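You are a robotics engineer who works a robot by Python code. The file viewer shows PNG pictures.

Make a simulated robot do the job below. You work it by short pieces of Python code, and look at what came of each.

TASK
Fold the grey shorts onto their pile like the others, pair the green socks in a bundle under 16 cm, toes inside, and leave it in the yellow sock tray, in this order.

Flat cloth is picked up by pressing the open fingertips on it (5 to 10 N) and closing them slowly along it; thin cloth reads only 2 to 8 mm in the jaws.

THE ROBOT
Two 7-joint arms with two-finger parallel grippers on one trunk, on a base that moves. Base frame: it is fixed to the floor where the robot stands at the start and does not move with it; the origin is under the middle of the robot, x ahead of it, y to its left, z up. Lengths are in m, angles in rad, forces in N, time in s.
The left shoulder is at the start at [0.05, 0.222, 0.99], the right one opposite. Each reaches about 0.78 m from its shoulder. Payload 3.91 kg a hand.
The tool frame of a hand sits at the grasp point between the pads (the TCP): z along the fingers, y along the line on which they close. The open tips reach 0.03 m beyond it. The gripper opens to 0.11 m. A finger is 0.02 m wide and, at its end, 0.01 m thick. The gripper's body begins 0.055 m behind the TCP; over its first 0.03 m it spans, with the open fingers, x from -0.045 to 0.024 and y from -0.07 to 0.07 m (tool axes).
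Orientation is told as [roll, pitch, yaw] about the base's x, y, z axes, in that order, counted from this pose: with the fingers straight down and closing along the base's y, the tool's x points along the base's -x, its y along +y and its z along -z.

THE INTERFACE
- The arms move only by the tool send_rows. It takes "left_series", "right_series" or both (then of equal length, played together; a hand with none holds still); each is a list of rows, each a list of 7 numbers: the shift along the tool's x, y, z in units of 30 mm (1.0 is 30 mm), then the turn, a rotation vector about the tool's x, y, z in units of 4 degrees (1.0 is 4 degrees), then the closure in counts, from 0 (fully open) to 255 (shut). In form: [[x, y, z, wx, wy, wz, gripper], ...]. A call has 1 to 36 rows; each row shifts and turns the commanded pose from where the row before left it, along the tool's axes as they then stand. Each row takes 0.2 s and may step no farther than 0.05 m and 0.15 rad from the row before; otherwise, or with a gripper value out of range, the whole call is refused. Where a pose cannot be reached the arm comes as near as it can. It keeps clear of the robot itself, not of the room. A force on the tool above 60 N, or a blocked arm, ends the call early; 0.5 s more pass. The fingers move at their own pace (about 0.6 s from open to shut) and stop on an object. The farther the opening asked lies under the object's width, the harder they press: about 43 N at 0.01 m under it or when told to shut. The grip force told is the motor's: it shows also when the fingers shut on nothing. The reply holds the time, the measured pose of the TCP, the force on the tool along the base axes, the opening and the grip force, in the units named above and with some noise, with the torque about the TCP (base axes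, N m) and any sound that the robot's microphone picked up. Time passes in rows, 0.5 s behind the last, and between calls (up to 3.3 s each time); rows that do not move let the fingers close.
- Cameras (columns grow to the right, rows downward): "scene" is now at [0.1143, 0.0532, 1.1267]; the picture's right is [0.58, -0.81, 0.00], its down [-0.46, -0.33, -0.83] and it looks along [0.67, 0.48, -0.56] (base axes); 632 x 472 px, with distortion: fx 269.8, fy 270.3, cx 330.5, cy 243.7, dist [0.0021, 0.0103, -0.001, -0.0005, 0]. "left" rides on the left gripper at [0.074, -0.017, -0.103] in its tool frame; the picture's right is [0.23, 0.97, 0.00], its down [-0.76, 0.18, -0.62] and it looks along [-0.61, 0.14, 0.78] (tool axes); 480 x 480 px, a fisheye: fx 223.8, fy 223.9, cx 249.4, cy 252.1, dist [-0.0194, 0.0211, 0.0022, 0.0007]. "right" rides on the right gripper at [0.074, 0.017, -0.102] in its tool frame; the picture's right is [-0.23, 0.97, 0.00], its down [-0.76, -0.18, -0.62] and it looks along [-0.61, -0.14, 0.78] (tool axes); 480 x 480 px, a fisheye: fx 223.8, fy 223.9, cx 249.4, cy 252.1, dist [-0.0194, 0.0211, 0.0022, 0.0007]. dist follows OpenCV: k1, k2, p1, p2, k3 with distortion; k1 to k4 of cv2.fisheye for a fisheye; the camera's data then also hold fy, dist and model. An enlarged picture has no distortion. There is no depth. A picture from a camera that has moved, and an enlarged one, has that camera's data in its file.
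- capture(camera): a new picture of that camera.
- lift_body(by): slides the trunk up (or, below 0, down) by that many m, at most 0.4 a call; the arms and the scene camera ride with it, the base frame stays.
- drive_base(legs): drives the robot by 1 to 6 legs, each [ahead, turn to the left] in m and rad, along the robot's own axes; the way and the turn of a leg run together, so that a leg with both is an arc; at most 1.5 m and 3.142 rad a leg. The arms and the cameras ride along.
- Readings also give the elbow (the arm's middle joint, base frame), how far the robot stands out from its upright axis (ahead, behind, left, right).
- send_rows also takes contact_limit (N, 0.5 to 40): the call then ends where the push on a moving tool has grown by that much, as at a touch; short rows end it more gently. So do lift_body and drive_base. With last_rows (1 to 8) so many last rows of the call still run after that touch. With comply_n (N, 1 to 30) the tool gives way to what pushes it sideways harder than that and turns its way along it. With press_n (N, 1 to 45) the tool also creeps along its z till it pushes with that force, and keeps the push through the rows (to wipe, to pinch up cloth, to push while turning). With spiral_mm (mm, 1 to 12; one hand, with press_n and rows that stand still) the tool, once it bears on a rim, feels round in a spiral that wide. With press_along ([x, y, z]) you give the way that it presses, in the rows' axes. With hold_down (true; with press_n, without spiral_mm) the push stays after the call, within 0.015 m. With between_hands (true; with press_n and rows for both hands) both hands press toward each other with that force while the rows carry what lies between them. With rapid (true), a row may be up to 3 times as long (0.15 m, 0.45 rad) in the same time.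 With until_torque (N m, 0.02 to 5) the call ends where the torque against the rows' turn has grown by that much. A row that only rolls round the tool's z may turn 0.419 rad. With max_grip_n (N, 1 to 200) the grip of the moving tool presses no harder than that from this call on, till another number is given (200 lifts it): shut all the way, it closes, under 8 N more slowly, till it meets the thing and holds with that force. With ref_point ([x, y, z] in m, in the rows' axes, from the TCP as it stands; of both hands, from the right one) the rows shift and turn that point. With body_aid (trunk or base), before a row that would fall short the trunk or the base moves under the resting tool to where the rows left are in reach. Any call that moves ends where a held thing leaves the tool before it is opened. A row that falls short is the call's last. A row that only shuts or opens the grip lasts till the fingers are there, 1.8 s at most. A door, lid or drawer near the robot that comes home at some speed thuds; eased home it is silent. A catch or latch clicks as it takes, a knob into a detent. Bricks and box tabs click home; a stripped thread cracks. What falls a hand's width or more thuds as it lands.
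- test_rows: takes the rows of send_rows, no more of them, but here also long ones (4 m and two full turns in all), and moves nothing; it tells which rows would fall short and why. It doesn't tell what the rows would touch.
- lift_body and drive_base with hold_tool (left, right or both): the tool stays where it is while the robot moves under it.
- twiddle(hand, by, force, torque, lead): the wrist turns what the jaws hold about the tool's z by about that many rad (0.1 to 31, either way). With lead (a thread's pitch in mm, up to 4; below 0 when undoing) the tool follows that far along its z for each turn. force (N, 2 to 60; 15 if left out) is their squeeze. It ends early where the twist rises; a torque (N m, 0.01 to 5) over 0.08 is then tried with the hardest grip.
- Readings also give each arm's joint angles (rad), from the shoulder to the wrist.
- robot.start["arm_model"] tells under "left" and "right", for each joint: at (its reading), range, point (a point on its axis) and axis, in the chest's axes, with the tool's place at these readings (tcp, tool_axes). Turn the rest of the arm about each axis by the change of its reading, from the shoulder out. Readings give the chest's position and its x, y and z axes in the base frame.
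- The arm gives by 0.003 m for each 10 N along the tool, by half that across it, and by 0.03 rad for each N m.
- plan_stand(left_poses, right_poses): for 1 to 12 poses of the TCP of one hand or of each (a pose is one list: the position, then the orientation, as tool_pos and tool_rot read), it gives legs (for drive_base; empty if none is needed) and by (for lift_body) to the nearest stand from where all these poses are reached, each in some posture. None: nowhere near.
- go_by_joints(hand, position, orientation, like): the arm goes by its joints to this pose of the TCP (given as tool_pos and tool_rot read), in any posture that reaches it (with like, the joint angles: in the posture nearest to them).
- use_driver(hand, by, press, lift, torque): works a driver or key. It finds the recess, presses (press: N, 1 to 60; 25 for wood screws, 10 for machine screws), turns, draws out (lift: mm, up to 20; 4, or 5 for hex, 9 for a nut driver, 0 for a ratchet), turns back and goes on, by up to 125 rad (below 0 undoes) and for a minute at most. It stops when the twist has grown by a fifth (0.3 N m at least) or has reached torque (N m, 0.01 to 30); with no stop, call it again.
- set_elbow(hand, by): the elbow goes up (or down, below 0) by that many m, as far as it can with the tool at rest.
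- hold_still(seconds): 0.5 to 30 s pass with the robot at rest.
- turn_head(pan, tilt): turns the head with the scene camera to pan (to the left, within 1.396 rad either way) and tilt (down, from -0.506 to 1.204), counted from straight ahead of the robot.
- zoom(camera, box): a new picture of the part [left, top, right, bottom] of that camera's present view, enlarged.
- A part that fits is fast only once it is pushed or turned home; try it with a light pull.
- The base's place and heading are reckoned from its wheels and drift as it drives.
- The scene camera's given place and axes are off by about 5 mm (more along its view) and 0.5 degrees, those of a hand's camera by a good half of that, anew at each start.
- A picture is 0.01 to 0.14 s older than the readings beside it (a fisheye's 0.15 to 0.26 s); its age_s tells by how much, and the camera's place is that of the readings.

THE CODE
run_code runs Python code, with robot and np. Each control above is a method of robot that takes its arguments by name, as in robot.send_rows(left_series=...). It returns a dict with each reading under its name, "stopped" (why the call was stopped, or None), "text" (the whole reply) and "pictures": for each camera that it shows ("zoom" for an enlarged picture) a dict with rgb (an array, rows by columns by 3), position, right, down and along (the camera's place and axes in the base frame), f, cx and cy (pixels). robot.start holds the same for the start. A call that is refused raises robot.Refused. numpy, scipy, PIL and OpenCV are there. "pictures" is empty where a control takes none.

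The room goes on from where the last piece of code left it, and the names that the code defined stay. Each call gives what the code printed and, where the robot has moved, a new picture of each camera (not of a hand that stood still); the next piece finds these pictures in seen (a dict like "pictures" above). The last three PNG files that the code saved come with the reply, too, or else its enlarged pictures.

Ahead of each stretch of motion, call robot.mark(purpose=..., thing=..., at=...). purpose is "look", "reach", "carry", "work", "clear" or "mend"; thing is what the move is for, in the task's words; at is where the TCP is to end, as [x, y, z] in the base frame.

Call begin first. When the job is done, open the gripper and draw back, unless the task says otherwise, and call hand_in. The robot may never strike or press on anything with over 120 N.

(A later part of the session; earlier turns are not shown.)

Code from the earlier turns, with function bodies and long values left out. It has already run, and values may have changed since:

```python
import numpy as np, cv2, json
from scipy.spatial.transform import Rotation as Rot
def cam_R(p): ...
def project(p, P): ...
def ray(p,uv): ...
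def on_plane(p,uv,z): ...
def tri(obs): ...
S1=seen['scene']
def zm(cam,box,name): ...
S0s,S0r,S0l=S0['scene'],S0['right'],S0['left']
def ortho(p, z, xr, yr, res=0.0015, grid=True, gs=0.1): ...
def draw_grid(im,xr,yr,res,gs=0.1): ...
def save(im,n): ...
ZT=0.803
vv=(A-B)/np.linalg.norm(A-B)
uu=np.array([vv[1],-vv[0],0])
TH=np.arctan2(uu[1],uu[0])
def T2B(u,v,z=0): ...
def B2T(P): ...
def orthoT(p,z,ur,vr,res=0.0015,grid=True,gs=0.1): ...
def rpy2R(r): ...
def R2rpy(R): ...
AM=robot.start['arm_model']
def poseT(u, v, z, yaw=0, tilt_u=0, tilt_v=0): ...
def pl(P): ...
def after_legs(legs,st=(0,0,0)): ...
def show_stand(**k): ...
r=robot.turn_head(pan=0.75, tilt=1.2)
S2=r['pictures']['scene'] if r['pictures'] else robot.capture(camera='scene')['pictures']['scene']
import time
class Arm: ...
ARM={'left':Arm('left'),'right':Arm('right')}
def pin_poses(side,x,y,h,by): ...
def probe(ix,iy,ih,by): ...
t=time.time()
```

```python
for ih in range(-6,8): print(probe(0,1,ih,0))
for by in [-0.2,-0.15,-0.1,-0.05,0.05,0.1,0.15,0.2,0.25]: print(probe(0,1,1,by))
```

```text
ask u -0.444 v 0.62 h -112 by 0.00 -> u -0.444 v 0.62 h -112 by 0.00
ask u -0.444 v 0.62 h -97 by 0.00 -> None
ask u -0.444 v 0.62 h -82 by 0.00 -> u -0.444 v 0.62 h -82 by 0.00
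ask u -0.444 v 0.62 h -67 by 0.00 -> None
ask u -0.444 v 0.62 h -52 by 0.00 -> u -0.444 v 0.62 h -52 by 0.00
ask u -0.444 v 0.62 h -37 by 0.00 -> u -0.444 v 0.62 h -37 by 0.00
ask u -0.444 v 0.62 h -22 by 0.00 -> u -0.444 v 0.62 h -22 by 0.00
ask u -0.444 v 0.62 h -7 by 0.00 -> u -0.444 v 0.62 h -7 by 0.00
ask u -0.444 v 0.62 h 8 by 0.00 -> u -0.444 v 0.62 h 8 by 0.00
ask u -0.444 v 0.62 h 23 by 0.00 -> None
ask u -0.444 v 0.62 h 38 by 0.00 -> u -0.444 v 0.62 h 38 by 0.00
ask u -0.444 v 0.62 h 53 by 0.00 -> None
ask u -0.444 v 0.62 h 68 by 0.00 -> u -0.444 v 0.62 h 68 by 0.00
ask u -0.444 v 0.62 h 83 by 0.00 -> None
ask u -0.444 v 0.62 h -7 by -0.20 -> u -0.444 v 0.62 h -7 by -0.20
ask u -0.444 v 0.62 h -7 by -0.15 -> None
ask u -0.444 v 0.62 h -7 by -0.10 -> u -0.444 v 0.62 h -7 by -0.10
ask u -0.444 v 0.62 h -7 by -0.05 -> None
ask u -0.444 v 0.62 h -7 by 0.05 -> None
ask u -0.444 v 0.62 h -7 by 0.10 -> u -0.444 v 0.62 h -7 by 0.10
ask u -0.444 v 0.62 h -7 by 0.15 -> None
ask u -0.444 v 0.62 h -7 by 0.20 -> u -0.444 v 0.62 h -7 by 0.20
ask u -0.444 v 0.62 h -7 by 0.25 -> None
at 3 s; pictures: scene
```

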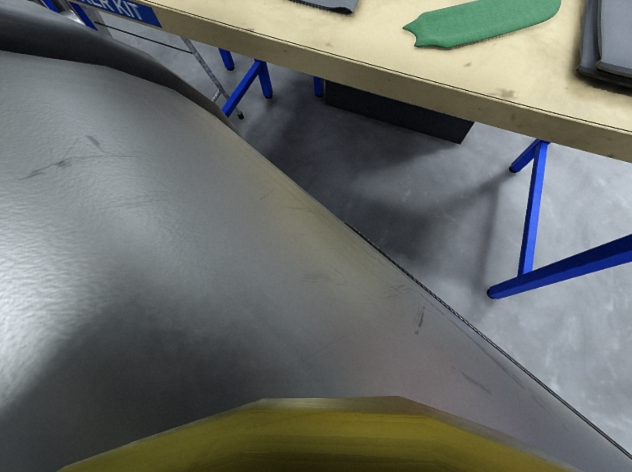

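```python
G=[]
for ix in range(-2,9):
    for iy in range(-6,10):
        T=B2T([ix*0.075,iy*0.075,0])
        if -0.27<T[0]<-0.04 and 0.35<T[1]<1.15: G.append((T[0],T[1],ix,iy))
G.sort()
print([(round(g[0],3),round(g[1],2)) for g in G])
t=time.time()
for by in [-0.2,-0.1,0,0.1,0.2]:
    for ih in [-4,-2,-1,0,1,2,4,6]:
        s=''
        for g in G:
            o=probe(g[2],g[3],ih,by); s+='.' if o.endswith('None') else 'O'
        print('by %.1f h %4.0f'%(by,ih*15-22),s)
    if time.time()-t>100: break
```

```text
[(np.float64(-0.263), np.float64(0.47)), (np.float64(-0.262), np.float64(0.87)), (np.float64(-0.248), np.float64(0.7)), (np.float64(-0.247), np.float64(1.11)), (np.float64(-0.235), np.float64(0.53)), (np.float64(-0.234), np.float64(0.94)), (np.float64(-0.222), np.float64(0.37)), (np.float64(-0.22), np.float64(0.77)), (np.float64(-0.207), np.float64(0.6)), (np.float64(-0.206), np.float64(1.01)), (np.float64(-0.194), np.float64(0.44)), (np.float64(-0.192), np.float64(0.84)), (np.float64(-0.179), np.float64(0.67)), (np.float64(-0.177), np.float64(1.08)), (np.float64(-0.166), np.float64(0.51)), (np.float64(-0.164), np.float64(0.91)), (np.float64(-0.151), np.float64(0.74)), (np.float64(-0.149), np.float64(1.15)), (np.float64(-0.137), np.float64(0.58)), (np.float64(-0.136), np.float64(0.98)), (np.float64(-0.124), np.float64(0.41)), (np.float64(-0.123), np.float64(0.81)), (np.float64(-0.109), np.float64(0.65)), (np.float64(-0.108), np.float64(1.05)), (np.float64(-0.096), np.float64(0.48)), (np.float64(-0.095), np.float64(0.88)), (np.float64(-0.081), np.float64(0.72)), (np.float64(-0.08), np.float64(1.12)), (np.float64(-0.068), np.float64(0.55)), (np.float64(-0.066), np.float64(0.95)), (np.float64(-0.055), np.float64(0.38)), (np.float64(-0.053), np.float64(0.78))]
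by -0.2 h  -82 OOOOOOOOOOOOO...................
by -0.2 h  -52 OOOOOOOOOOOO....................
by -0.2 h  -37 OOOOOOOOOOOO....................
by -0.2 h  -22 OOOOOOOOOOOOO.OO................
by -0.2 h   -7 OOOOOOOOOOOOO.OOO.OO............
by -0.2 h    8 OOOOOOOOOOOOO.OOO.OO............
by -0.2 h   38 OOOOOOOOOOOO....................
by -0.2 h   68 OOOOOOOOOOOO....................
by -0.1 h  -82 OOOOOOOOOOOOO.OOO...............
by -0.1 h  -52 OOOOOOOOOOOOO.OO................
by -0.1 h  -37 OOOOOOOOOOOOO.OOO...............
by -0.1 h  -22 OOOOOOOOOOOOO.OOO.OO.O..........
by -0.1 h   -7 OOOOOOOOOOOOO.OOO.OOOOO.OO......
by -0.1 h    8 OOOOOOOOOOOOO.OOO.OOOOO..O......
by -0.1 h   38 OOOOOOOOOOOOO.OOO...............
by -0.1 h   68 OOOOOOOOOOOOO.OO................
by 0.0 h  -82 OOOOOOOOOOOOO...................
by 0.0 h  -52 OOOOOOOOOOOO....................
by 0.0 h  -37 OOOOOOOOOOOO....................
by 0.0 h  -22 OOOOOOOOOOOOO.OO................
by 0.0 h   -7 OOOOOOOOOOOOO.OOO.OO............
by 0.0 h    8 OOOOOOOOOOOOO.OOO.OO............
by 0.0 h   38 OOOOOOOOOOOO....................
by 0.0 h   68 OOOOOOOOOOOO....................
by 0.1 h  -82 OOOOOOOOOOOOO...................
by 0.1 h  -52 OOOOOOOOOOOO....................
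by 0.1 h  -37 OOOOOOOOOOOO....................
by 0.1 h  -22 OOOOOOOOOOOOO.OO................
by 0.1 h   -7 OOOOOOOOOOOOO.OOO.OO............
by 0.1 h    8 OOOOOOOOOOOOO.OOO.OO............
by 0.1 h   38 OOOOOOOOOOOO....................
by 0.1 h   68 OOOOOOOOOOOO....................
at 3 s; pictures: scene
```

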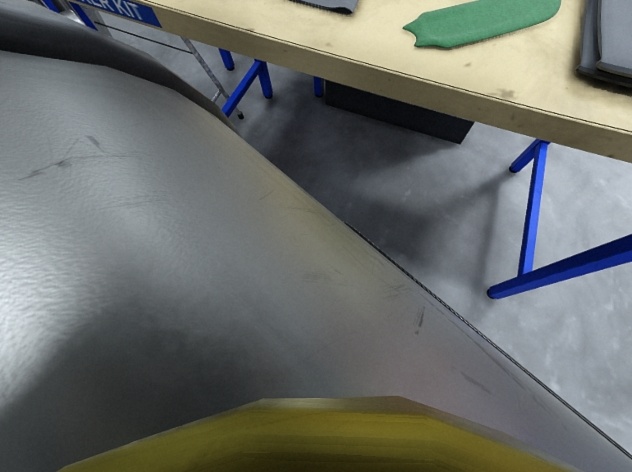

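```python
from scipy.spatial.transform import Slerp
from scipy.interpolate import CubicSpline, PchipInterpolator
ST=dict(r)   # latest readings
def upd(r):
    global ST
    ST={k:v for k,v in r.items() if k!='pictures'}
    return r
GR={'left':0,'right':0}
def cur(side): return np.array(ST[side+'_tool_pos']),rpy2R(ST[side+'_tool_rot'])
def cnt(w): return float(np.clip(255*(1-w/0.11),0,255))
def rows_from(start,poses,grips):
    p,R=start; rows=[]
    for (p2,R2),g in zip(poses,grips):
        d=R.T@(p2-p)/0.03; w=Rot.from_matrix(R.T@R2).as_rotvec()/np.radians(4)
        rows.append([float(x) for x in np.r_[d,w,g]]); p,R=p2,R2
    return rows
def path(start,wps,n,ease=True,ts=None):
    P=np.array([start[0]]+[w[0] for w in wps]); Rs=Rot.from_matrix([start[1]]+[w[1] for w in wps])
    if ts is None:
        d=np.maximum(np.linalg.norm(np.diff(P,axis=0),axis=1)/0.05,(Rs[:-1].inv()*Rs[1:]).magnitude()/0.15)+1e-6
        ts=np.r_[0,np.cumsum(d)]/d.sum()
    ts=np.array(ts,float); ts[-1]=1
    f=PchipInterpolator(ts,P) if len(P)>2 else (lambda s:P[0]+np.outer(s,P[1]-P[0]))
    s=np.arange(1,n+1)/n
    if ease:
        a=0.2; vm=1/(1-a)
        s=np.where(s<a,vm*s*s/(2*a),np.where(s>1-a,1-vm*(1-s)**2/(2*a),vm*(s-a/2)))
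    s=np.clip(s,0,1)
    return list(zip(f(s),Slerp(ts,Rs)(s).as_matrix()))
def maxstep(rows):
    a=np.array(rows); return np.linalg.norm(a[:,:3],axis=1).max()*0.03, np.linalg.norm(a[:,3:6],axis=1).max()*np.radians(4)
def to_chest(P,stand):
    # stand: (u,v,heading deg,by)
    c=T2B(stand[0],stand[1],0.99+stand[3]); Rz=Rot.from_euler('z',TH+np.radians(stand[2])).as_matrix()
    return Rz.T@(P[0]-c),Rz.T@P[1]
rng=np.random.default_rng(0)
def ik_all(side,P,stand,n=12):
    a=ARM[side]; p,R=to_chest(P,stand); sols=[]; best=9
    for i in range(n):
        q0=np.array(ST[side+'_joint angles']) if i==0 else rng.uniform(a.rng[:,0],a.rng[:,1])
        q,e=a.ik(p,R,q0); best=min(best,e)
        if e<1e-3:
            el=a.fk(q,True)[2][3]; sols.append((i,q.round(2),el.round(2)))
    return sols,best
D=np.radians
ZG=ZT+0.033
tests=[('right',poseT(0.125,1.30,ZG),35),('right',poseT(0.15,1.05,ZG+0.12,tilt_v=D(35)),35),('right',poseT(0.15,1.05,ZG+0.12,tilt_v=D(35)),-30),('right',poseT(0.125,0.73,ZG,tilt_v=D(30)),-30),
       ('left',poseT(0.53,1.2,ZG,tilt_u=D(15)),-30),('left',poseT(0.53,1.02,ZG+0.17,tilt_u=D(30)),-30),('left',poseT(0.53,0.84,ZG,tilt_u=D(38)),-30),
       ('left',poseT(0.33,1.0,ZG,yaw=D(-90)),-30),('right',poseT(0.33,0.76,ZG,yaw=D(90)),-30)]
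for by in [0.1]:
  for sd,P,h in tests:
    sols,b=ik_all(sd,P,(-0.2,0.98,h,by))
    print(by,sd,B2T(P[0]).round(2),h,len(sols),round(b,4),sols[0] if sols else '')
print('ladder pts on floor',B2T(on_plane(S0s,[(218,310)],0)),B2T(on_plane(S2,[(241,118)],0)))
save(cv2.resize(S0s['rgb'][0:400,0:260],None,fx=2.5,fy=2.5,interpolation=cv2.INTER_CUBIC),'z1.png')
```

```text
0.1 right [0.12 1.3  0.84] 35 4 0.0 (0, array([ 2.03, -0.36, -2.54,  1.22,  2.62, -0.88,  1.55]), array([ 0.3 , -0.11,  0.11]))
0.1 right [0.15 1.05 0.96] 35 0 0.0099 
0.1 right [0.15 1.05 0.96] -30 1 0.0 (0, array([ 2.12, -0.28, -1.98,  1.51,  2.74, -0.65,  0.64]), array([ 0.29, -0.12,  0.14]))
0.1 right [0.12 0.73 0.84] -30 2 0.0 (0, array([ 1.86,  0.45, -2.28,  1.67,  2.46, -0.81,  0.12]), array([ 0.32, -0.34,  0.07]))
0.1 left [0.53 1.2  0.84] -30 10 0.0 (0, array([-1.12,  2.38,  0.1 ,  1.  ,  2.6 , -0.72,  0.17]), array([0.25, 0.43, 0.08]))
0.1 left [0.53 1.02 1.01] -30 10 0.0 (0, array([-0.86,  2.53,  0.48,  1.22,  1.94, -0.91,  0.89]), array([0.25, 0.38, 0.15]))
0.1 left [0.53 0.84 0.84] -30 10 0.0 (1, array([ 1.05, -0.19,  0.33,  0.72, -0.69, -1.13,  0.5 ]), array([ 0.31,  0.17, -0.13]))
0.1 left [0.33 1.   0.84] -30 4 0.0 (0, array([-1.05,  2.38,  0.59,  1.74,  1.91, -0.95, -0.36]), array([0.25, 0.42, 0.1 ]))
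0.1 right [0.33 0.76 0.84] -30 0 0.0136 
ladder pts on floor [[0.49748452 1.39183923 0.        ]] [[0.4992844  1.39348762 0.        ]]
at 3 s; pictures: z1.png
```

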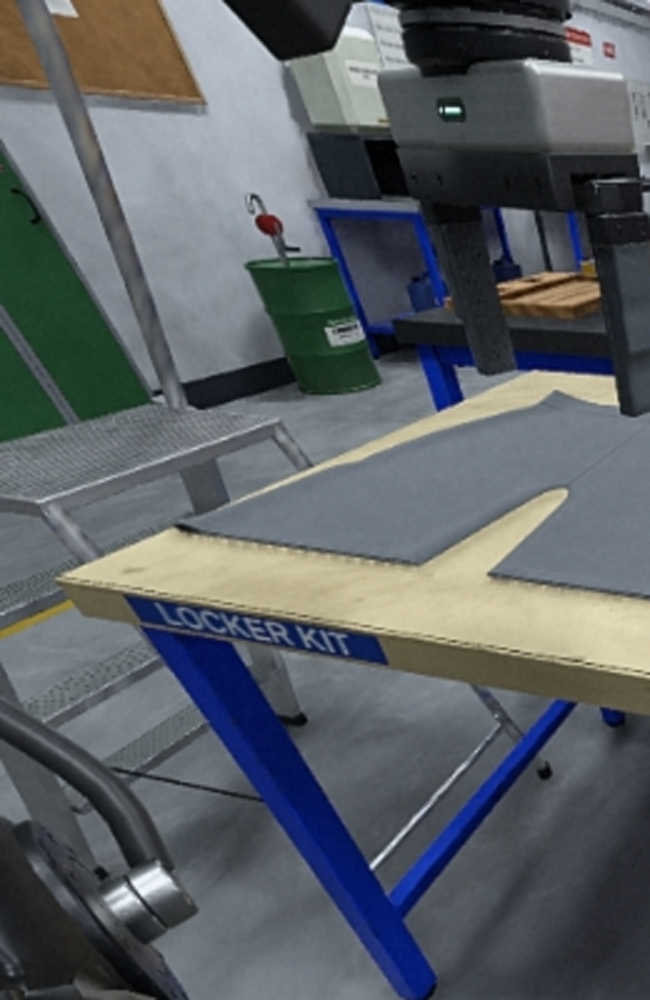

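```python
def on_u(p,uv,u):
    v=ray(p,[uv])[0]; t=(u-B2T(p['position'])[0])/(v@uu); return B2T(p['position']+t*v)
for nm,px in [('plat far right',(111,168)),('rail base',(70,162)),('rail top',(12,0))]: print(nm,on_u(S0s,px,0.49).round(2))
zpl=on_u(S0s,(111,168),0.49)[2]; print('plat near right',B2T(on_plane(S0s,[(18,203)],zpl)).round(2))
def emu(P,stand):
    p,R=to_chest(P,stand); c=np.array(ST['chest position']); A=np.array(ST['chest axes']).T
    return c+A@p,A@R
def test(side,poses,start=None):
    rows=rows_from(start or cur(side),poses,[0]*len(poses))
    try: r=robot.test_rows(**{side+'_series':rows})
    except robot.Refused as e: print('refused',e); return
    print(r['text']); return r
sA=(-0.2,0.98,35,0.1); sB=(-0.2,0.98,-30,0.1)
print('RIGHT')
r=test('right',[emu(poseT(0.125,1.30,ZG+0.1),sA),emu(poseT(0.125,1.30,ZG),sA),emu(poseT(0.13,1.2,ZG+0.1,tilt_v=D(10)),sA),emu(poseT(0.15,1.05,ZG+0.12,tilt_v=D(25)),sA)]+
   [emu(poseT(0.15,1.05,ZG+0.12,tilt_v=D(25)),(-0.2,0.98,h,0.1)) for h in (20,5,-10,-20,-30)]+
   [emu(poseT(0.125,0.95,ZG+0.2,tilt_v=D(25)),sB),emu(poseT(0.125,0.73,ZG,tilt_v=D(30)),sB)])
print(r.keys())
print('LEFT')
r=test('left',[emu(poseT(0.53,1.2,ZG+0.1,tilt_u=D(15)),sB),emu(poseT(0.53,1.2,ZG,tilt_u=D(15)),sB),emu(poseT(0.53,1.02,ZG+0.17,tilt_u=D(30)),sB),emu(poseT(0.53,0.84,ZG,tilt_u=D(38)),sB)])
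```

```text
plat far right [0.49 1.66 0.76]
rail base [0.49 1.86 0.77]
rail top [0.49 1.72 1.25]
plat near right [[0.16 1.64 0.76]]
RIGHT
every row is in reach
dict_keys(['stopped', 'text', 'every row is in reach', 'pictures'])
LEFT
left hand would fall short: row 4 (row 4: joint 1, 2 at its end (1 is at the shoulder); short by 0.154 m and 0.087 rad; another posture of the arm reaches the last pose; with body_aid the robot looks for a place from which the rows are in reach)
at 3 s; pictures: scene
```

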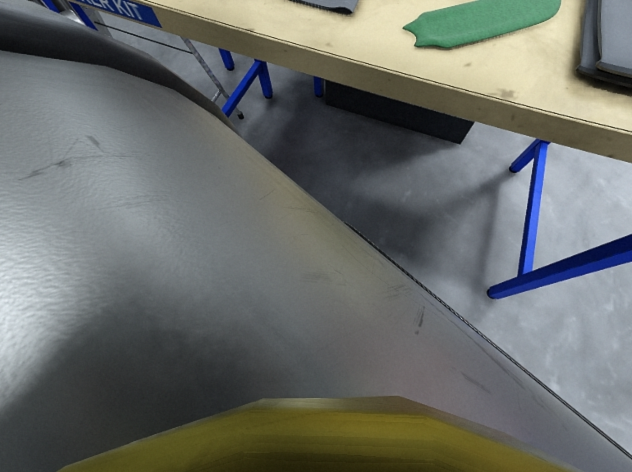

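```python
def all_sols(side,p,R,n=60):
    a=ARM[side]; out=[]
    for i in range(n):
        q,e=a.ik(p,R,rng.uniform(a.rng[:,0],a.rng[:,1]))
        if e<1e-3:
            m=np.minimum(q-a.rng[:,0],a.rng[:,1]-q).min()
            out.append((m,q,a.fk(q,True)[2][3]))
    out.sort(key=lambda x:-x[0]); return out
for nm,P in [('far start',poseT(0.53,1.2,ZG,yaw=np.pi,tilt_u=D(15))),('far end',poseT(0.53,0.84,ZG,yaw=np.pi,tilt_u=D(38)))]:
    print(nm)
    for m,q,el in all_sols('left',*to_chest(P,sB))[:10]: print('  ',round(m,2),q.round(2),el.round(2))
pr,Rr=to_chest(poseT(0.53,1.2,ZG,yaw=np.pi,tilt_u=D(15)),sB)
pr=np.array([0.43,0.44,-0.03])
print('ready')
for m,q,el in all_sols('left',pr,Rr)[:14]: print('  ',round(m,2),q.round(2),el.round(2))
```

```text
far start
   0.87 [ 1.48  1.1  -1.69  1.   -1.61  1.14  0.45] [ 0.2   0.48 -0.02]
   0.71 [ 1.15  1.08 -1.11  1.   -1.89  1.29  0.42] [ 0.2   0.48 -0.06]
   0.7 [ 1.13  1.07 -1.08  1.   -1.9   1.3   0.41] [ 0.2   0.48 -0.06]
   0.7 [ 1.13  1.07 -1.07  1.   -1.9   1.3   0.41] [ 0.2   0.48 -0.06]
   0.62 [ 1.62  1.09 -1.94  1.   -1.48  1.07  0.44] [0.2  0.48 0.  ]
   0.58 [ 1.64  1.08 -1.98  1.   -1.46  1.06  0.44] [0.21 0.48 0.  ]
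   0.57 [ 1.62  0.16  1.94  1.    1.49  1.07 -0.66] [0.34 0.29 0.01]
   0.54 [ 1.54  0.14  1.8   1.    1.63  1.15 -0.66] [ 0.34  0.28 -0.01]
   0.54 [ 1.3   0.14  1.39  1.    2.05  1.39 -0.59] [ 0.33  0.28 -0.07]
   0.52 [ 0.87  0.93 -0.47  1.   -2.27  1.49  0.31] [ 0.2   0.45 -0.11]
far end
   0.68 [ 1.49  0.27 -1.89  0.73  1.13 -0.98 -1.9 ] [ 0.34  0.28 -0.03]
   0.65 [ 1.21  0.24 -1.05  0.72  0.47 -1.18 -2.12] [ 0.33  0.28 -0.09]
   0.6 [ 1.52  0.26 -1.96  0.72 -1.95  0.95  1.26] [ 0.34  0.28 -0.02]
   0.59 [ 1.14  0.19 -0.8   0.72  0.27 -1.22 -2.21] [ 0.32  0.27 -0.11]
   0.48 [ 1.56  0.25 -2.08  0.72 -1.85  0.91  1.27] [ 0.34  0.28 -0.01]
   0.41 [ 1.58  0.23 -2.15  0.72  1.35 -0.89 -1.86] [ 0.34  0.28 -0.01]
   0.37 [ 1.59  0.23 -2.19  0.72 -1.76  0.88  1.29] [ 0.34  0.27 -0.01]
   0.31 [ 1.26  0.27 -1.2   0.72 -2.55  1.16  1.07] [ 0.33  0.28 -0.08]
   0.26 [ 1.03 -0.13  0.16  0.72  2.6   1.17  0.56] [ 0.31  0.19 -0.13]
   0.25 [ 1.03 -0.12  0.15  0.72  2.61  1.17  0.56] [ 0.31  0.19 -0.14]
ready
   0.54 [-0.31  2.02  0.48  1.69 -1.33  1.47  0.84] [0.11 0.49 0.12]
   0.53 [-0.32  2.01  0.5   1.69 -1.34  1.47  0.84] [0.11 0.49 0.12]
   0.51 [-0.28  2.05  0.41  1.69 -1.29  1.43  0.83] [0.11 0.48 0.13]
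   0.47 [-0.24  2.09  0.34  1.69  1.89 -1.39 -2.32] [0.11 0.48 0.14]
   0.47 [-0.4   1.96  0.62  1.69  1.75 -1.53 -2.29] [0.11 0.49 0.11]
   0.39 [-0.2   2.17  0.23  1.69  1.97 -1.3  -2.36] [0.1  0.47 0.16]
   0.34 [ 2.53  1.26 -2.22  1.69  1.66 -1.64 -2.27] [0.12 0.5  0.08]
   0.31 [-0.18  2.25  0.14  1.69 -1.09  1.23  0.75] [0.1  0.45 0.18]
   0.29 [-0.84  1.85  1.2   1.69 -1.55  1.72  0.87] [0.13 0.5  0.06]
   0.28 [-0.17  2.29  0.1   1.69  2.09 -1.2  -2.41] [0.1  0.45 0.19]
   0.27 [ 2.23  1.3  -1.85  1.69 -1.57  1.74  0.88] [0.13 0.5  0.06]
   0.25 [ 2.59  1.24 -2.31  1.69 -1.46  1.61  0.87] [0.12 0.5  0.09]
   0.21 [ 2.02  1.31 -1.6   1.69 -1.61  1.8   0.87] [0.14 0.5  0.04]
   0.19 [ 2.48 -0.21  2.16  1.69 -2.3  -1.05  2.54] [0.24 0.18 0.23]
at 3 s; pictures: none, as the robot has not moved
```

```python
def brief(r,sides=('left','right')):
    s='t %.1f stopped=%s'%(r['clock'],r['stopped'])
    for sd in sides:
        p=np.array(r[sd+'_tool_pos']); R=rpy2R(r[sd+'_tool_rot'])
        s+='\n %s T %s z-axis %s F %s w %.4f gf %.1f q %s el %s'%(sd,B2T(p).round(4),np.round([R[:,2]@uu,R[:,2]@vv,R[2,2]],2),r[sd+'_force'],r[sd+'_gripper_width'],r[sd+'_gripper_force'],r[sd+'_joint angles'],B2T(r[sd+'_elbow']).round(2))
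    c=np.array(r['chest position']); A=np.array(r['chest axes'])
    s+='\n chest T %s heading %.1f'%(B2T(c).round(3),np.degrees(np.arctan2(A[0][1],A[0][0])-TH))
    print(s)
robot.mark(purpose='reach', thing='grey shorts', at=[float(x) for x in T2B(0.125,1.30,ZG)])
r=upd(robot.lift_body(by=0.1)); brief(r)
c=np.array(ST['chest position'])
try:
    r=upd(robot.go_by_joints(hand='left',position=[float(x) for x in c+pr],orientation=[float(x) for x in R2rpy(Rr)],like=[2.2,1.3,-1.85,1.69,1.6,-1.7,-2.27])); brief(r)
except robot.Refused as e: print('refused',e)
```

```text
t 4.8 stopped=None
 left T [-0.0193  0.7741  1.1462] z-axis [-0.   -0.01 -1.  ] F [-0.5, -0.2, -0.8] w 0.1100 gf 0.0 q [-0.021, 2.142, 0.429, 1.742, 2.227, -1.803, 0.393] el [-0.23  0.96  1.26]
 right T [-0.034   0.3937  1.2083] z-axis [ 0.  0. -1.] F [0.5, 0.8, -1.0] w 0.1100 gf 0.0 q [2.414, -0.204, -2.232, 0.614, 2.674, -1.869, 0.696] el [-0.29  0.32  1.3 ]
 chest T [-0.472  0.549  1.09 ] heading -22.0
t 9.3 stopped=None
 left T [0.0918 0.7958 1.0595] z-axis [ 0.25  0.04 -0.97] F [-0.4, 0.7, -2.0] w 0.1100 gf 0.1 q [2.136, 1.306, -1.74, 1.693, 1.555, -1.766, -2.264] el [-0.16  0.97  1.14]
 right T [-0.0338  0.3939  1.2084] z-axis [-0.  0. -1.] F [0.8, 0.0, -1.1] w 0.1100 gf 0.0 q [2.409, -0.202, -2.215, 0.611, 2.656, -1.873, 0.702] el [-0.29  0.32  1.3 ]
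 chest T [-0.472  0.549  1.09 ] heading -22.0
at 9 s; pictures: scene, right, left
```

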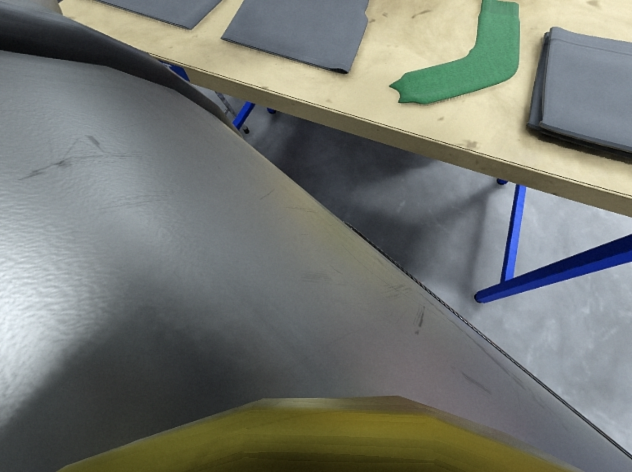

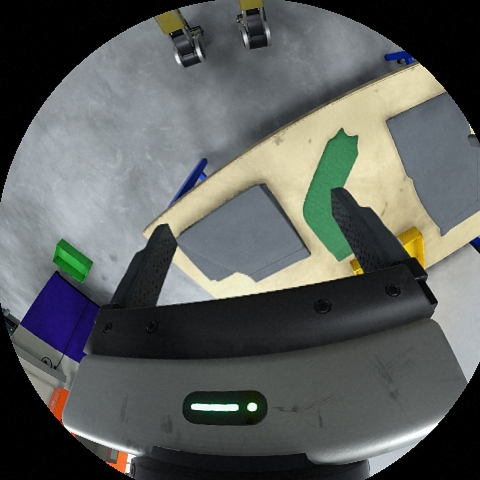

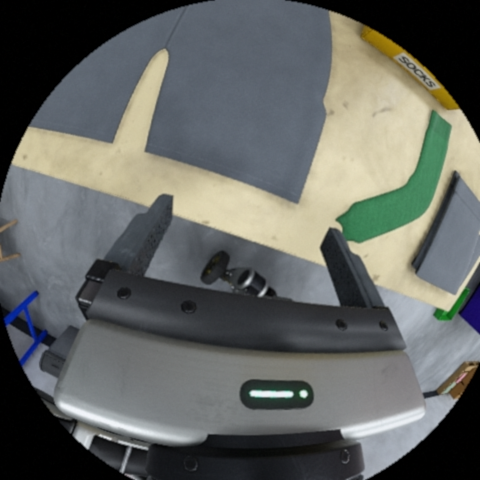

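```python
S3=dict(seen)
print('hem inner R', tri([(S0s,(195,230)),(S3['left'],(145,151)),(S3['scene'],(222,38))]))
print('hem inner L', tri([(S0s,(167,226)),(S3['left'],(114,143)),(S3['scene'],(190,28))]))
print('stain', tri([(S1,(255,249)),(S3['right'],(279,138)),(S3['scene'],(471,145))]))
def base_now():
    c=np.array(ST['chest position']); A=np.array(ST['chest axes']); return c[:2],np.arctan2(A[0][1],A[0][0])
def wrap(a): return (a+np.pi)%(2*np.pi)-np.pi
def legs_to(u,v,hdeg):
    c,h=base_now(); g=T2B(u,v)[:2]; d=g-c; a=np.arctan2(d[1],d[0])
    return [[0.0,float(wrap(a-h))],[float(np.linalg.norm(d)),0.0],[0.0,float(wrap(TH+D(hdeg)-a))]]
L=legs_to(-0.21,0.975,35); print(L)
robot.turn_head(pan=-0.35,tilt=0.8)
r=upd(robot.drive_base(legs=L)); brief(r); print(r['robot x, y, heading'])
```

```text
hem inner R (array([0.3681938 , 0.61213907, 0.80540183]), [2.1728612554534297, 3.3266508756669593, 1.9417583331795858])
hem inner L (array([0.34058922, 0.67675853, 0.80671246]), [3.123827847478218, 5.746030420949765, 3.920454294094189])
stain (array([0.48185011, 0.08282948, 0.81381661]), [1.2346932542428992, 1.1435958952832612, 1.7000754128503948])
[[0.0, 1.403651529582243], [0.49966114476755485, 0.0], [0.0, -0.40861514975896984]]
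t 18.9 stopped=None
 left T [-0.0918  1.581   1.06  ] z-axis [ 0.12  0.23 -0.97] F [1.8, 0.8, -0.6] w 0.1100 gf 0.1 q [2.133, 1.307, -1.733, 1.693, 1.557, -1.765, -2.271] el [-0.37  1.47  1.14]
 right T [0.1713 1.2518 1.209 ] z-axis [ 0.  0. -1.] F [0.4, 1.7, 0.1] w 0.1100 gf 0.0 q [2.409, -0.201, -2.21, 0.613, 2.653, -1.874, 0.703] el [0.09 0.99 1.3 ]
 chest T [-0.202  0.976  1.09 ] heading 34.0
[0.0906, 0.4955, 0.983]
at 19 s; pictures: scene, right, left
```

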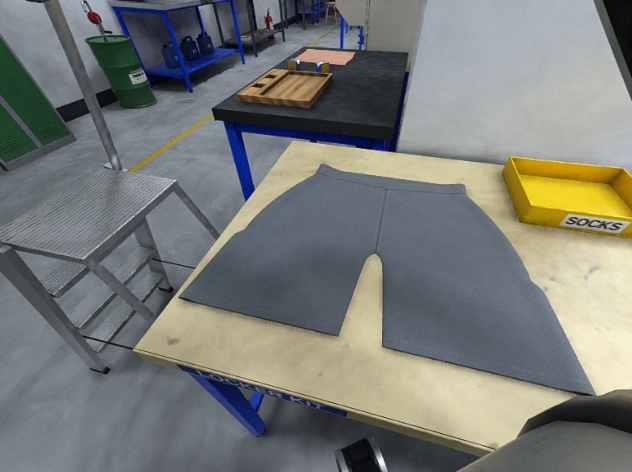

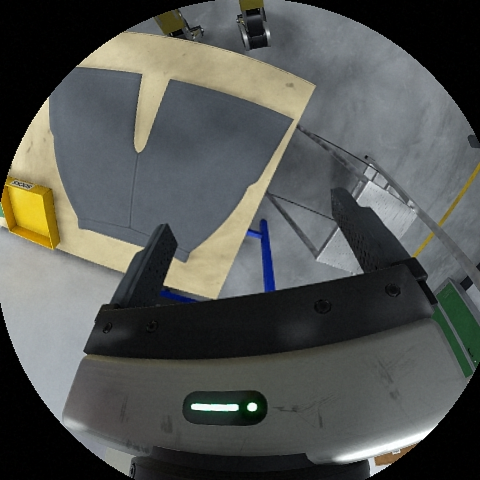

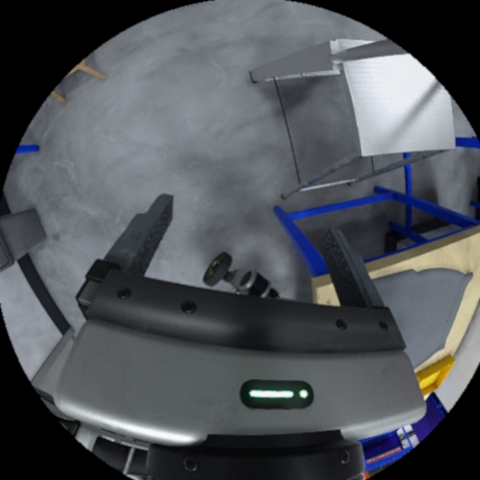

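```python
S4=dict(seen)
save(orthoT(S4['scene'],ZT+0.003,(-0.05,0.78),(0.55,1.45),0.001,gs=0.05),'z1.png')
save(orthoT(S4['right'],ZT+0.003,(-0.05,0.78),(0.55,1.45),0.001,gs=0.05),'z2.png')
Zh=zm('scene',[120,230,300,365],'z3.png')
for nm,o in [('corner',[(S4['scene'],(134,348.5)),(S4['right'],(316,86)),(S4['left'],(313,277))]),
             ('hem L',[(S4['scene'],(178,297)),(S4['right'],(294,120))]),
             ('hem L in',[(S4['scene'],(339,335)),(S4['right'],(170,79))]),
             ('hem R in',[(S4['scene'],(383,346)),(S4['right'],(141,73))]),
             ('crotch',[(S4['scene'],(375,253)),(S4['right'],(138,153))]),
             ('waist L',[(S4['scene'],(321,164)),(S4['right'],(184,263))]),
             ('waist R',[(S4['scene'],(464,184)),(S4['right'],(80,230))])]:
    X,e=tri(o); print(nm,B2T(X).round(4),np.round(e,1))
```

```text
corner [0.0088 1.354  0.7868] [4.3 5.3 3.5]
hem L [0.0978 1.3261 0.8197] [1.8 1.2]
hem L in [0.0958 1.049  0.8204] [1.  0.7]
hem R in [0.0932 0.9822 0.8254] [1.7 1.2]
crotch [0.2774 1.0162 0.8208] [1.7 1.4]
waist L [0.5508 1.1979 0.8385] [1.9 1.8]
waist R [0.5691 0.8256 0.8209] [1.4 0.9]
at 19 s; pictures: z1.png, z2.png, z3.png
```

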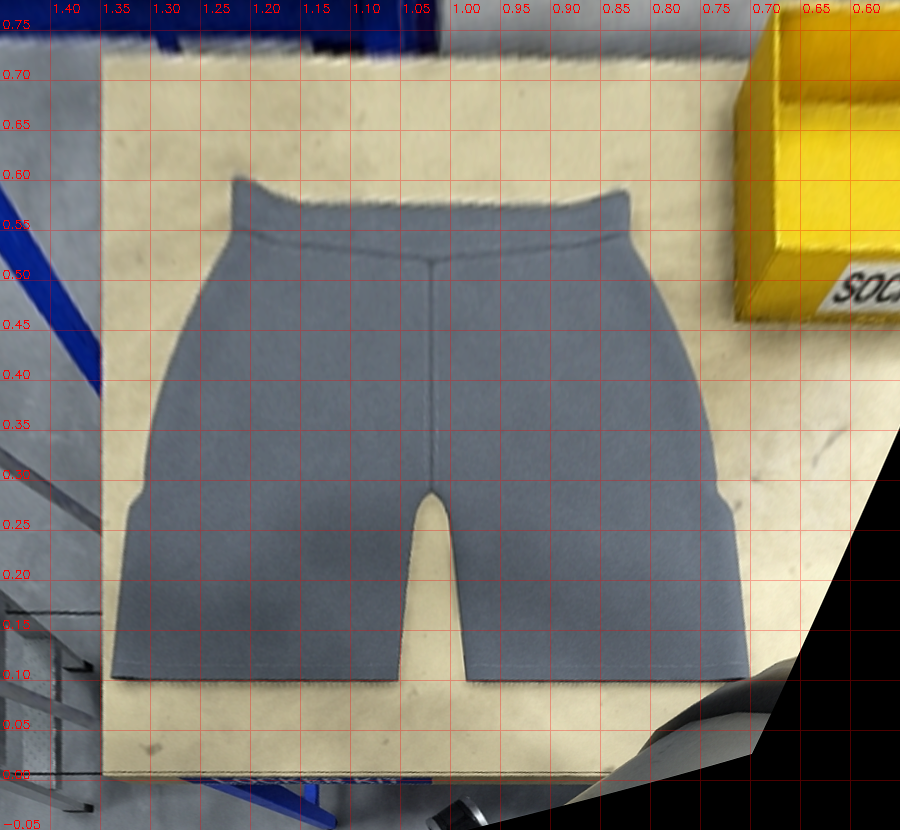

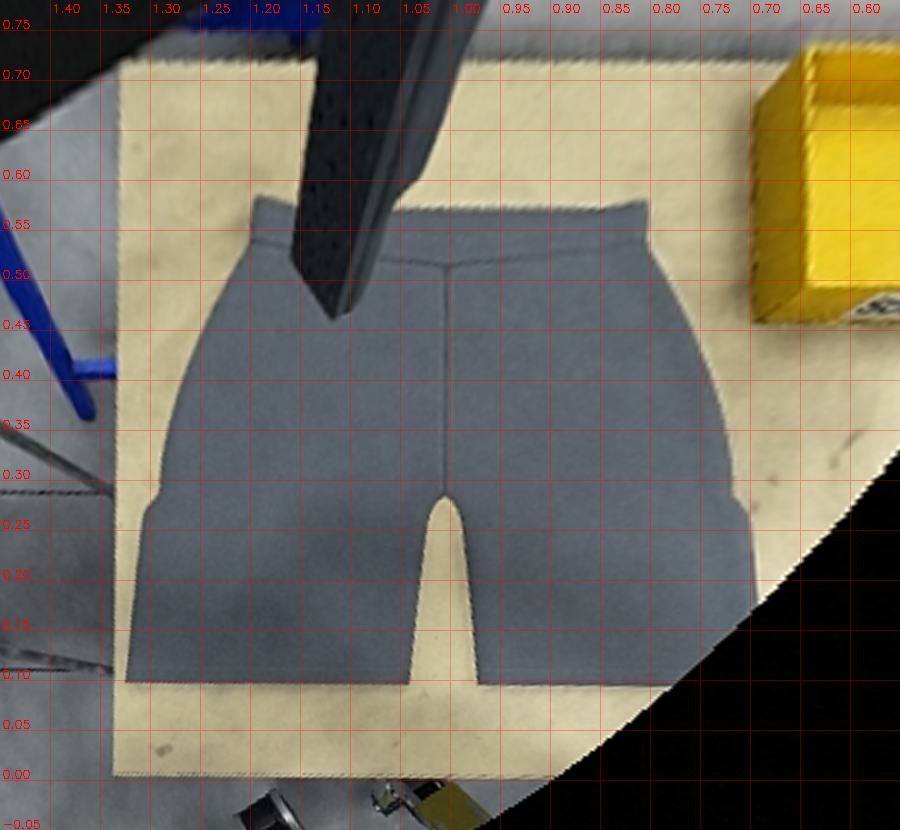

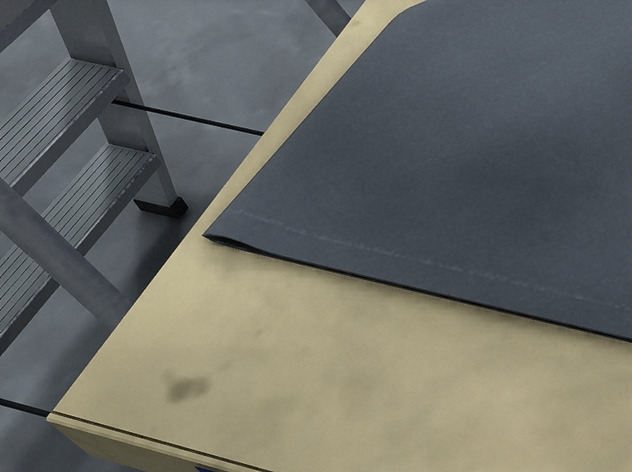

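```python
CMD={}
def send(seqs,check=True,sides=None,**kw):
    # seqs: side -> (poses, grips)
    a={}
    for sd,(poses,grips) in seqs.items():
        if np.isscalar(grips): grips=[grips]*len(poses)
        rows=rows_from(cur(sd),poses,[float(g) for g in grips]); ms=maxstep(rows)
        if not kw.get('rapid'): assert ms[0]<=0.0499 and ms[1]<=0.1499,(sd,ms)
        a[sd+'_series']=rows
    if check:
        t=robot.test_rows(**a)
        if not t['every row is in reach']:
            print('TEST:',t['text']); raise RuntimeError('short')
    r=upd(robot.send_rows(**a,**kw))
    for sd,(poses,grips) in seqs.items(): GR[sd]=grips if np.isscalar(grips) else grips[-1]
    brief(r,sides or tuple(seqs)); return r
def nrows(start,wps,ease=True,vmax=0.045,wmax=0.135,ts=None):
    for n in range(2,37):
        ms=maxstep(rows_from(start,path(start,wps,n,ease,ts),[0]*n))
        if ms[0]<=vmax and ms[1]<=wmax: return n
    raise RuntimeError('too long')
def ramp(g0,g1,n): return list(np.linspace(g0,g1,n+1)[1:])
def mk(purpose,thing,P): robot.mark(purpose=purpose,thing=thing,at=[float(x) for x in (P[0] if isinstance(P,tuple) else P)])
W=[poseT(0.128,1.292,ZG+0.05)]
n=nrows(cur('right'),W); print(n)
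mk('reach','grey shorts',poseT(0.128,1.292,ZG))
r=send({'right':(path(cur('right'),W,n),ramp(0,cnt(0.056),n))})
```

```text
10
TEST: every row is in reach
Traceback (most recent call last):
  File "code20", line 28, in <module>
    r=send({'right':(path(cur('right'),W,n),ramp(0,cnt(0.056),n))})
  File "code20", line 14, in send
    print('TEST:',t['text']); raise RuntimeError('short')
                              ^^^^^^^^^^^^^^^^^^^^^^^^^^^
RuntimeError: short
at 19 s; pictures: scene
```

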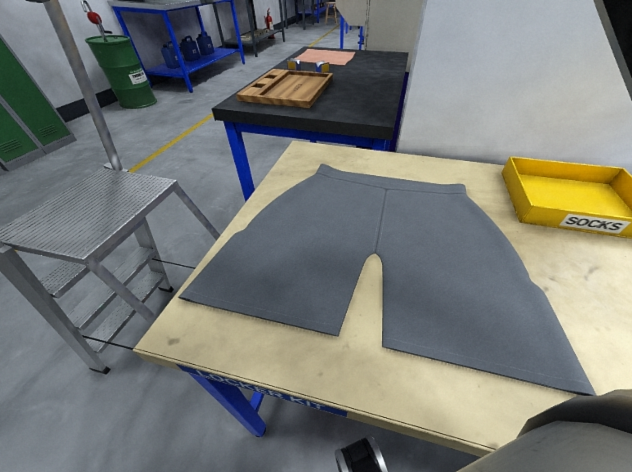

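```python
def send(seqs,check=True,sides=None,**kw):
    a={}
    for sd,(poses,grips) in seqs.items():
        if np.isscalar(grips): grips=[grips]*len(poses)
        rows=rows_from(cur(sd),poses,[float(g) for g in grips]); ms=maxstep(rows)
        if not kw.get('rapid'): assert ms[0]<=0.0499 and ms[1]<=0.1499,(sd,ms)
        a[sd+'_series']=rows
    if check:
        t=robot.test_rows(**a)
        if 'every row is in reach' not in t['text'] or 'short' in t['text']:
            print('TEST:',t['text']); raise RuntimeError('short')
    r=upd(robot.send_rows(**a,**kw))
    for sd,(poses,grips) in seqs.items(): GR[sd]=grips if np.isscalar(grips) else grips[-1]
    brief(r,sides or tuple(seqs)); return r
r=send({'right':(path(cur('right'),W,n),ramp(0,cnt(0.056),n))})
P5=r['pictures']; print(P5.keys())
```

```text
t 21.2 stopped=None
 right T [0.1281 1.2924 0.8856] z-axis [-0. -0. -1.] F [-0.8, 1.5, 0.2] w 0.0561 gf 0.0 q [1.932, -0.155, -2.149, 1.232, 2.173, -1.15, 1.737] el [0.16 1.03 1.18]
 chest T [-0.202  0.976  1.09 ] heading 34.0
dict_keys([])
at 21 s; pictures: scene, right
```

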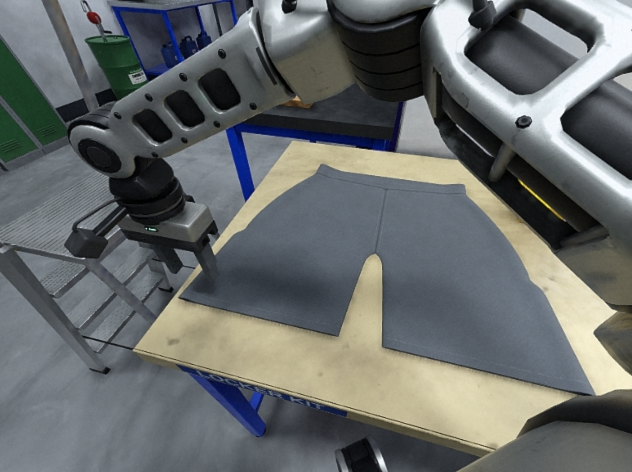

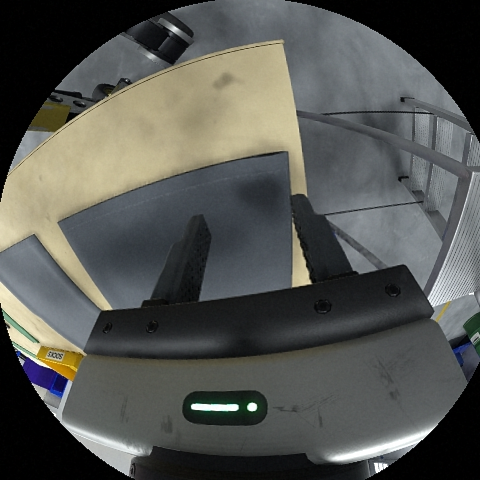

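```python
S5=dict(seen)
save(orthoT(S5['right'],ZT+0.003,(-0.03,0.25),(1.0,1.4),0.0005,gs=0.02),'z1.png')
for nm,o in [('corner',[(S5['right'],(283,41)),(S4['right'],(316,86))]),
             ('stain',[(S5['right'],(224,80)),(S4['right'],(290,85.5))]),
             ('hem L',[(S5['right'],(288.5,151)),(S4['right'],(294,120))]),
             ('hem L in',[(S5['right'],(57,223)),(S4['right'],(170,79))])]:
    X,e=tri(o); print(nm,B2T(X).round(4),np.round(e,1))
def tips(side,w=None):
    p,R=cur(side); w=ST[side+'_gripper_width'] if w is None else w
    return np.array([p+R@np.array([x,s*y,0.03]) for s in (-1,1) for x,y in [(-0.01,w/2),(0.01,w/2),(0.01,w/2+0.01),(-0.01,w/2+0.01)]])
def overlay(p,pts,scale=2,col=(255,0,0)):
    im=cv2.resize(p['rgb'],None,fx=scale,fy=scale,interpolation=cv2.INTER_CUBIC)
    for q in project(p,pts):
        if np.isfinite(q).all(): cv2.circle(im,(int((q[0]+0.5)*scale),int((q[1]+0.5)*scale)),2,col,-1)
    return im
save(overlay(S5['right'],tips('right')),'z2.png')
Zs=zm('scene',[130,215,250,305],'z3.png'); save(overlay(Zs,tips('right'),1),'z3.png')
```

```text
corner [-0.0069  1.3557  0.7381] [1.2 0.5]
stain [0.0274 1.2919 0.7776] [0.2 0.1]
hem L [0.1003 1.3298 0.7997] [1.6 0.6]
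hem L in [0.0972 1.0392 0.796 ] [0.5 0.3]
at 21 s; pictures: z1.png, z2.png, z3.png
```

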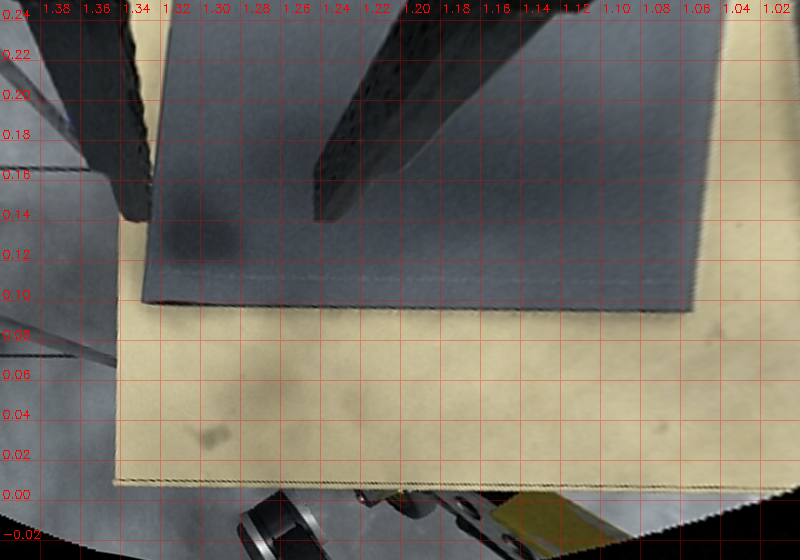

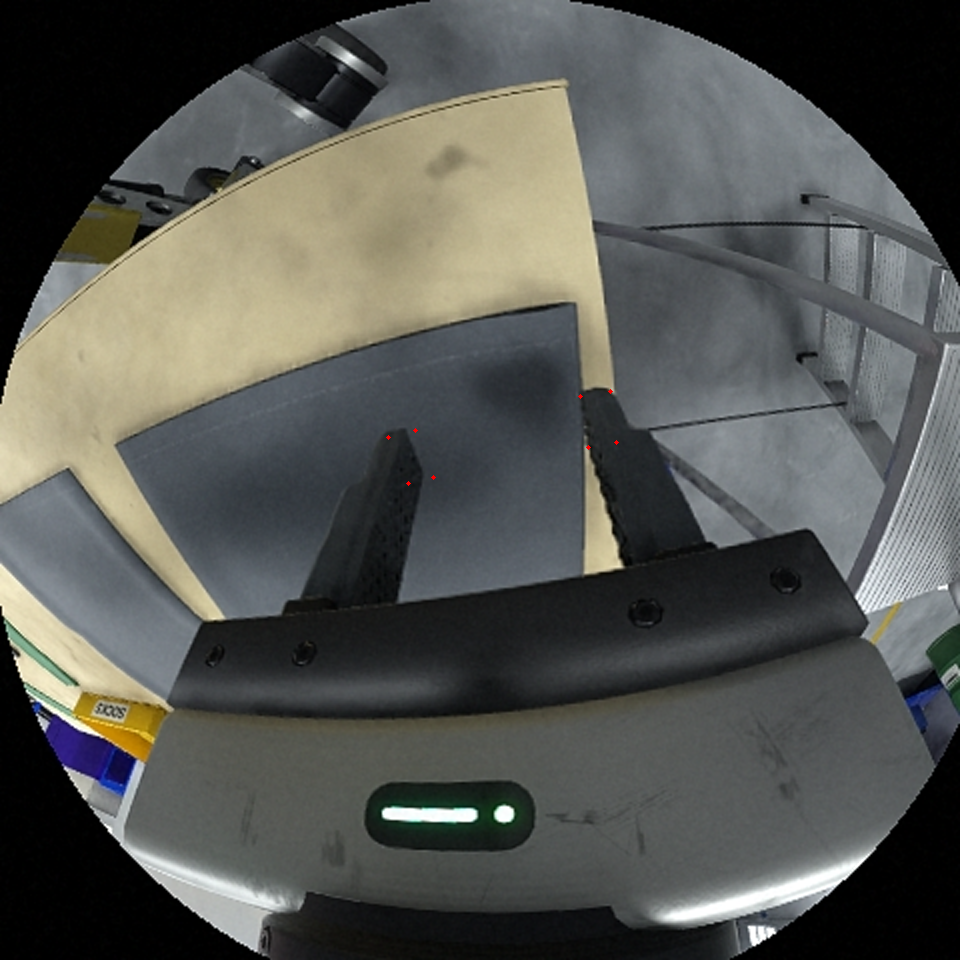

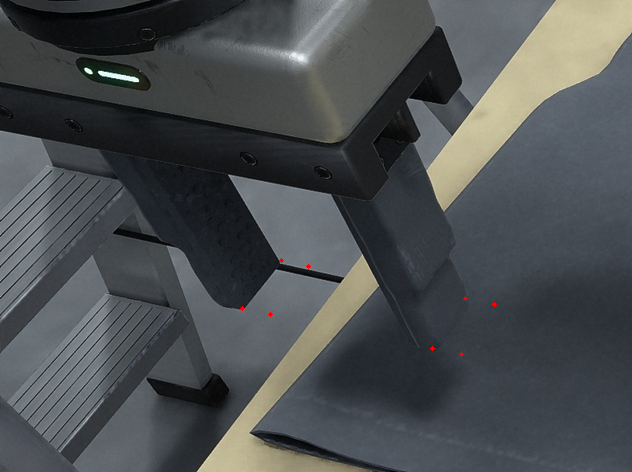

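```python
W=[poseT(0.123,1.290,ZT+0.03+0.012)]
r=send({'right':(path(cur('right'),W,3),cnt(0.056))})
def pinch_rows(g0,nwait=5,nclose=10,nend=2):
    return [[0,0,0,0,0,0,float(g0)]]*nwait+[[0,0,0,0,0,0,float(g)] for g in ramp(g0,255,nclose)]+[[0,0,0,0,0,0,255.0]]*nend
r=upd(robot.send_rows(right_series=pinch_rows(cnt(0.056)),press_n=7)); GR['right']=255
print(r['text'])
brief(r,('right',))
Zs=zm('scene',[130,235,250,325],'z3.png')
Zs=zm('right',[180,150,320,290],'z2.png')
```

```text
t 22.2 stopped=None
 right T [0.1226 1.2893 0.8452] z-axis [ 0. -0. -1.] F [-0.2, 0.8, -0.1] w 0.0561 gf 0.1 q [1.841, -0.159, -2.154, 1.248, 2.068, -1.103, 1.803] el [0.16 1.03 1.16]
 chest T [-0.202  0.976  1.09 ] heading 34.0
clock: 27.5
left_tool_pos: [-0.0342, 1.0986, 1.0601]
left_tool_rot: [0.002, 0.262, -1.644]
left_force: [1.1, 0.9, 0.0]
left_mean force: [1.14, 0.72, -0.13]
left_wrist_torque: [-0.1, 0.04, 0.11]
left_gripper_width: 0.11
left_gripper_force: 0.0
left_joint angles: [2.133, 1.307, -1.733, 1.691, 1.557, -1.766, -2.271]
left_elbow: [-0.253, 0.889, 1.138]
right_tool_pos: [0.2742, 0.9093, 0.8328]
right_tool_rot: [0.002, -0.007, 0.377]
right_force: [0.8, -0.4, 6.7]
right_mean force: [0.93, 0.65, 5.68]
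right_wrist_torque: [-0.35, 0.04, -0.06]
right_gripper_width: 0.0038
right_gripper_force: 43.2
right_joint angles: [1.81, -0.164, -2.159, 1.236, 2.042, -1.091, 1.812]
right_elbow: [0.408, 0.687, 1.148]
right joints allow a turn about the tool's z of: [1.396, -4.887]
trunk travel left (down, up): [-0.332, 0.151]
robot x, y, heading: [0.0906, 0.4955, 0.981]
stands out: [0.5, 0.29, 0.56, 0.29]
chest position: [0.0901, 0.4961, 1.0896]
chest axes: [[0.5588, 0.8293, 0.0005], [-0.8293, 0.5588, 0.0002], [-0.0001, -0.0005, 1.0]]
head pan, tilt: [-0.353, 0.799]
t 27.5 stopped=None
 right T [0.1232 1.2897 0.8328] z-axis [ 0.01  0.   -1.  ] F [0.8, -0.4, 6.7] w 0.0038 gf 43.2 q [1.81, -0.164, -2.159, 1.236, 2.042, -1.091, 1.812] el [0.16 1.03 1.15]
 chest T [-0.202  0.976  1.09 ] heading 34.0
at 28 s; pictures: scene, right, z3.png, z2.png
```

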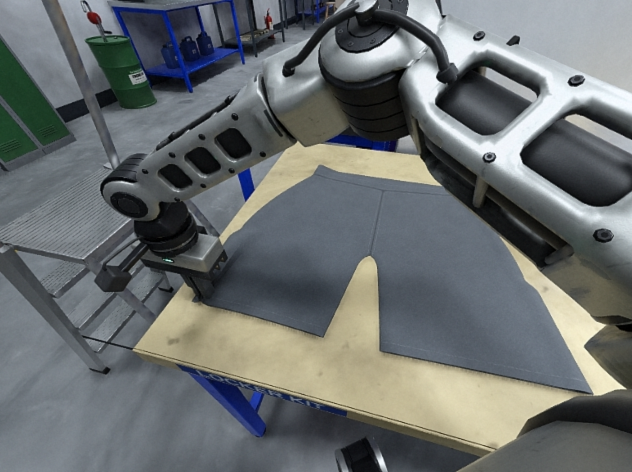

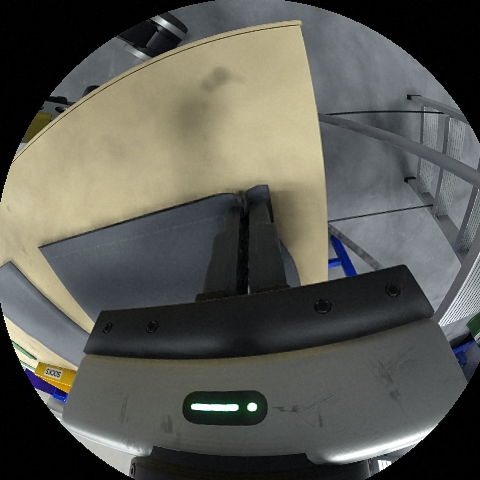

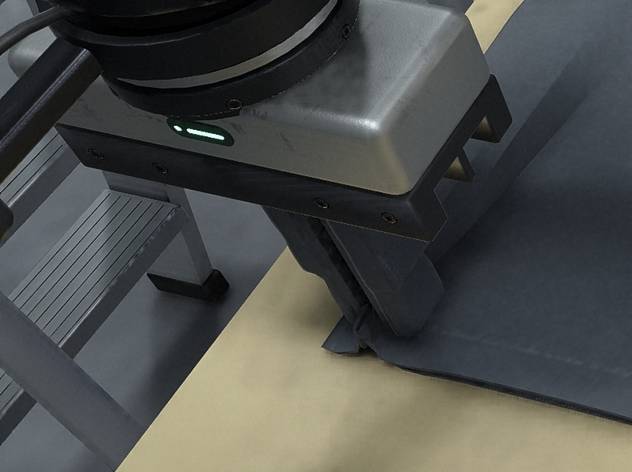

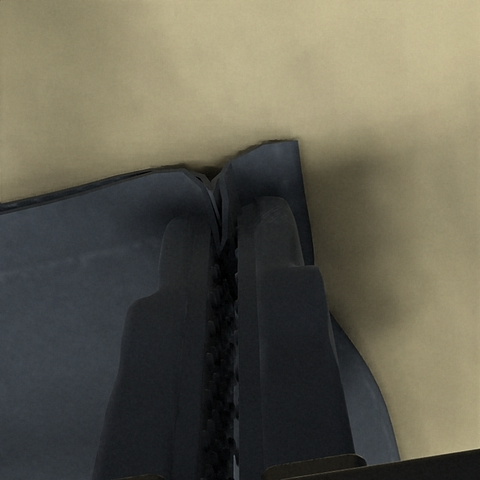

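```python
ZT=0.802; ZG=0.833
S6=dict(seen)
save(orthoT(S6['scene'],ZT+0.003,(-0.05,0.78),(0.55,1.45),0.001,gs=0.05),'z1.png')
```

```text
at 28 s; pictures: z1.png
```

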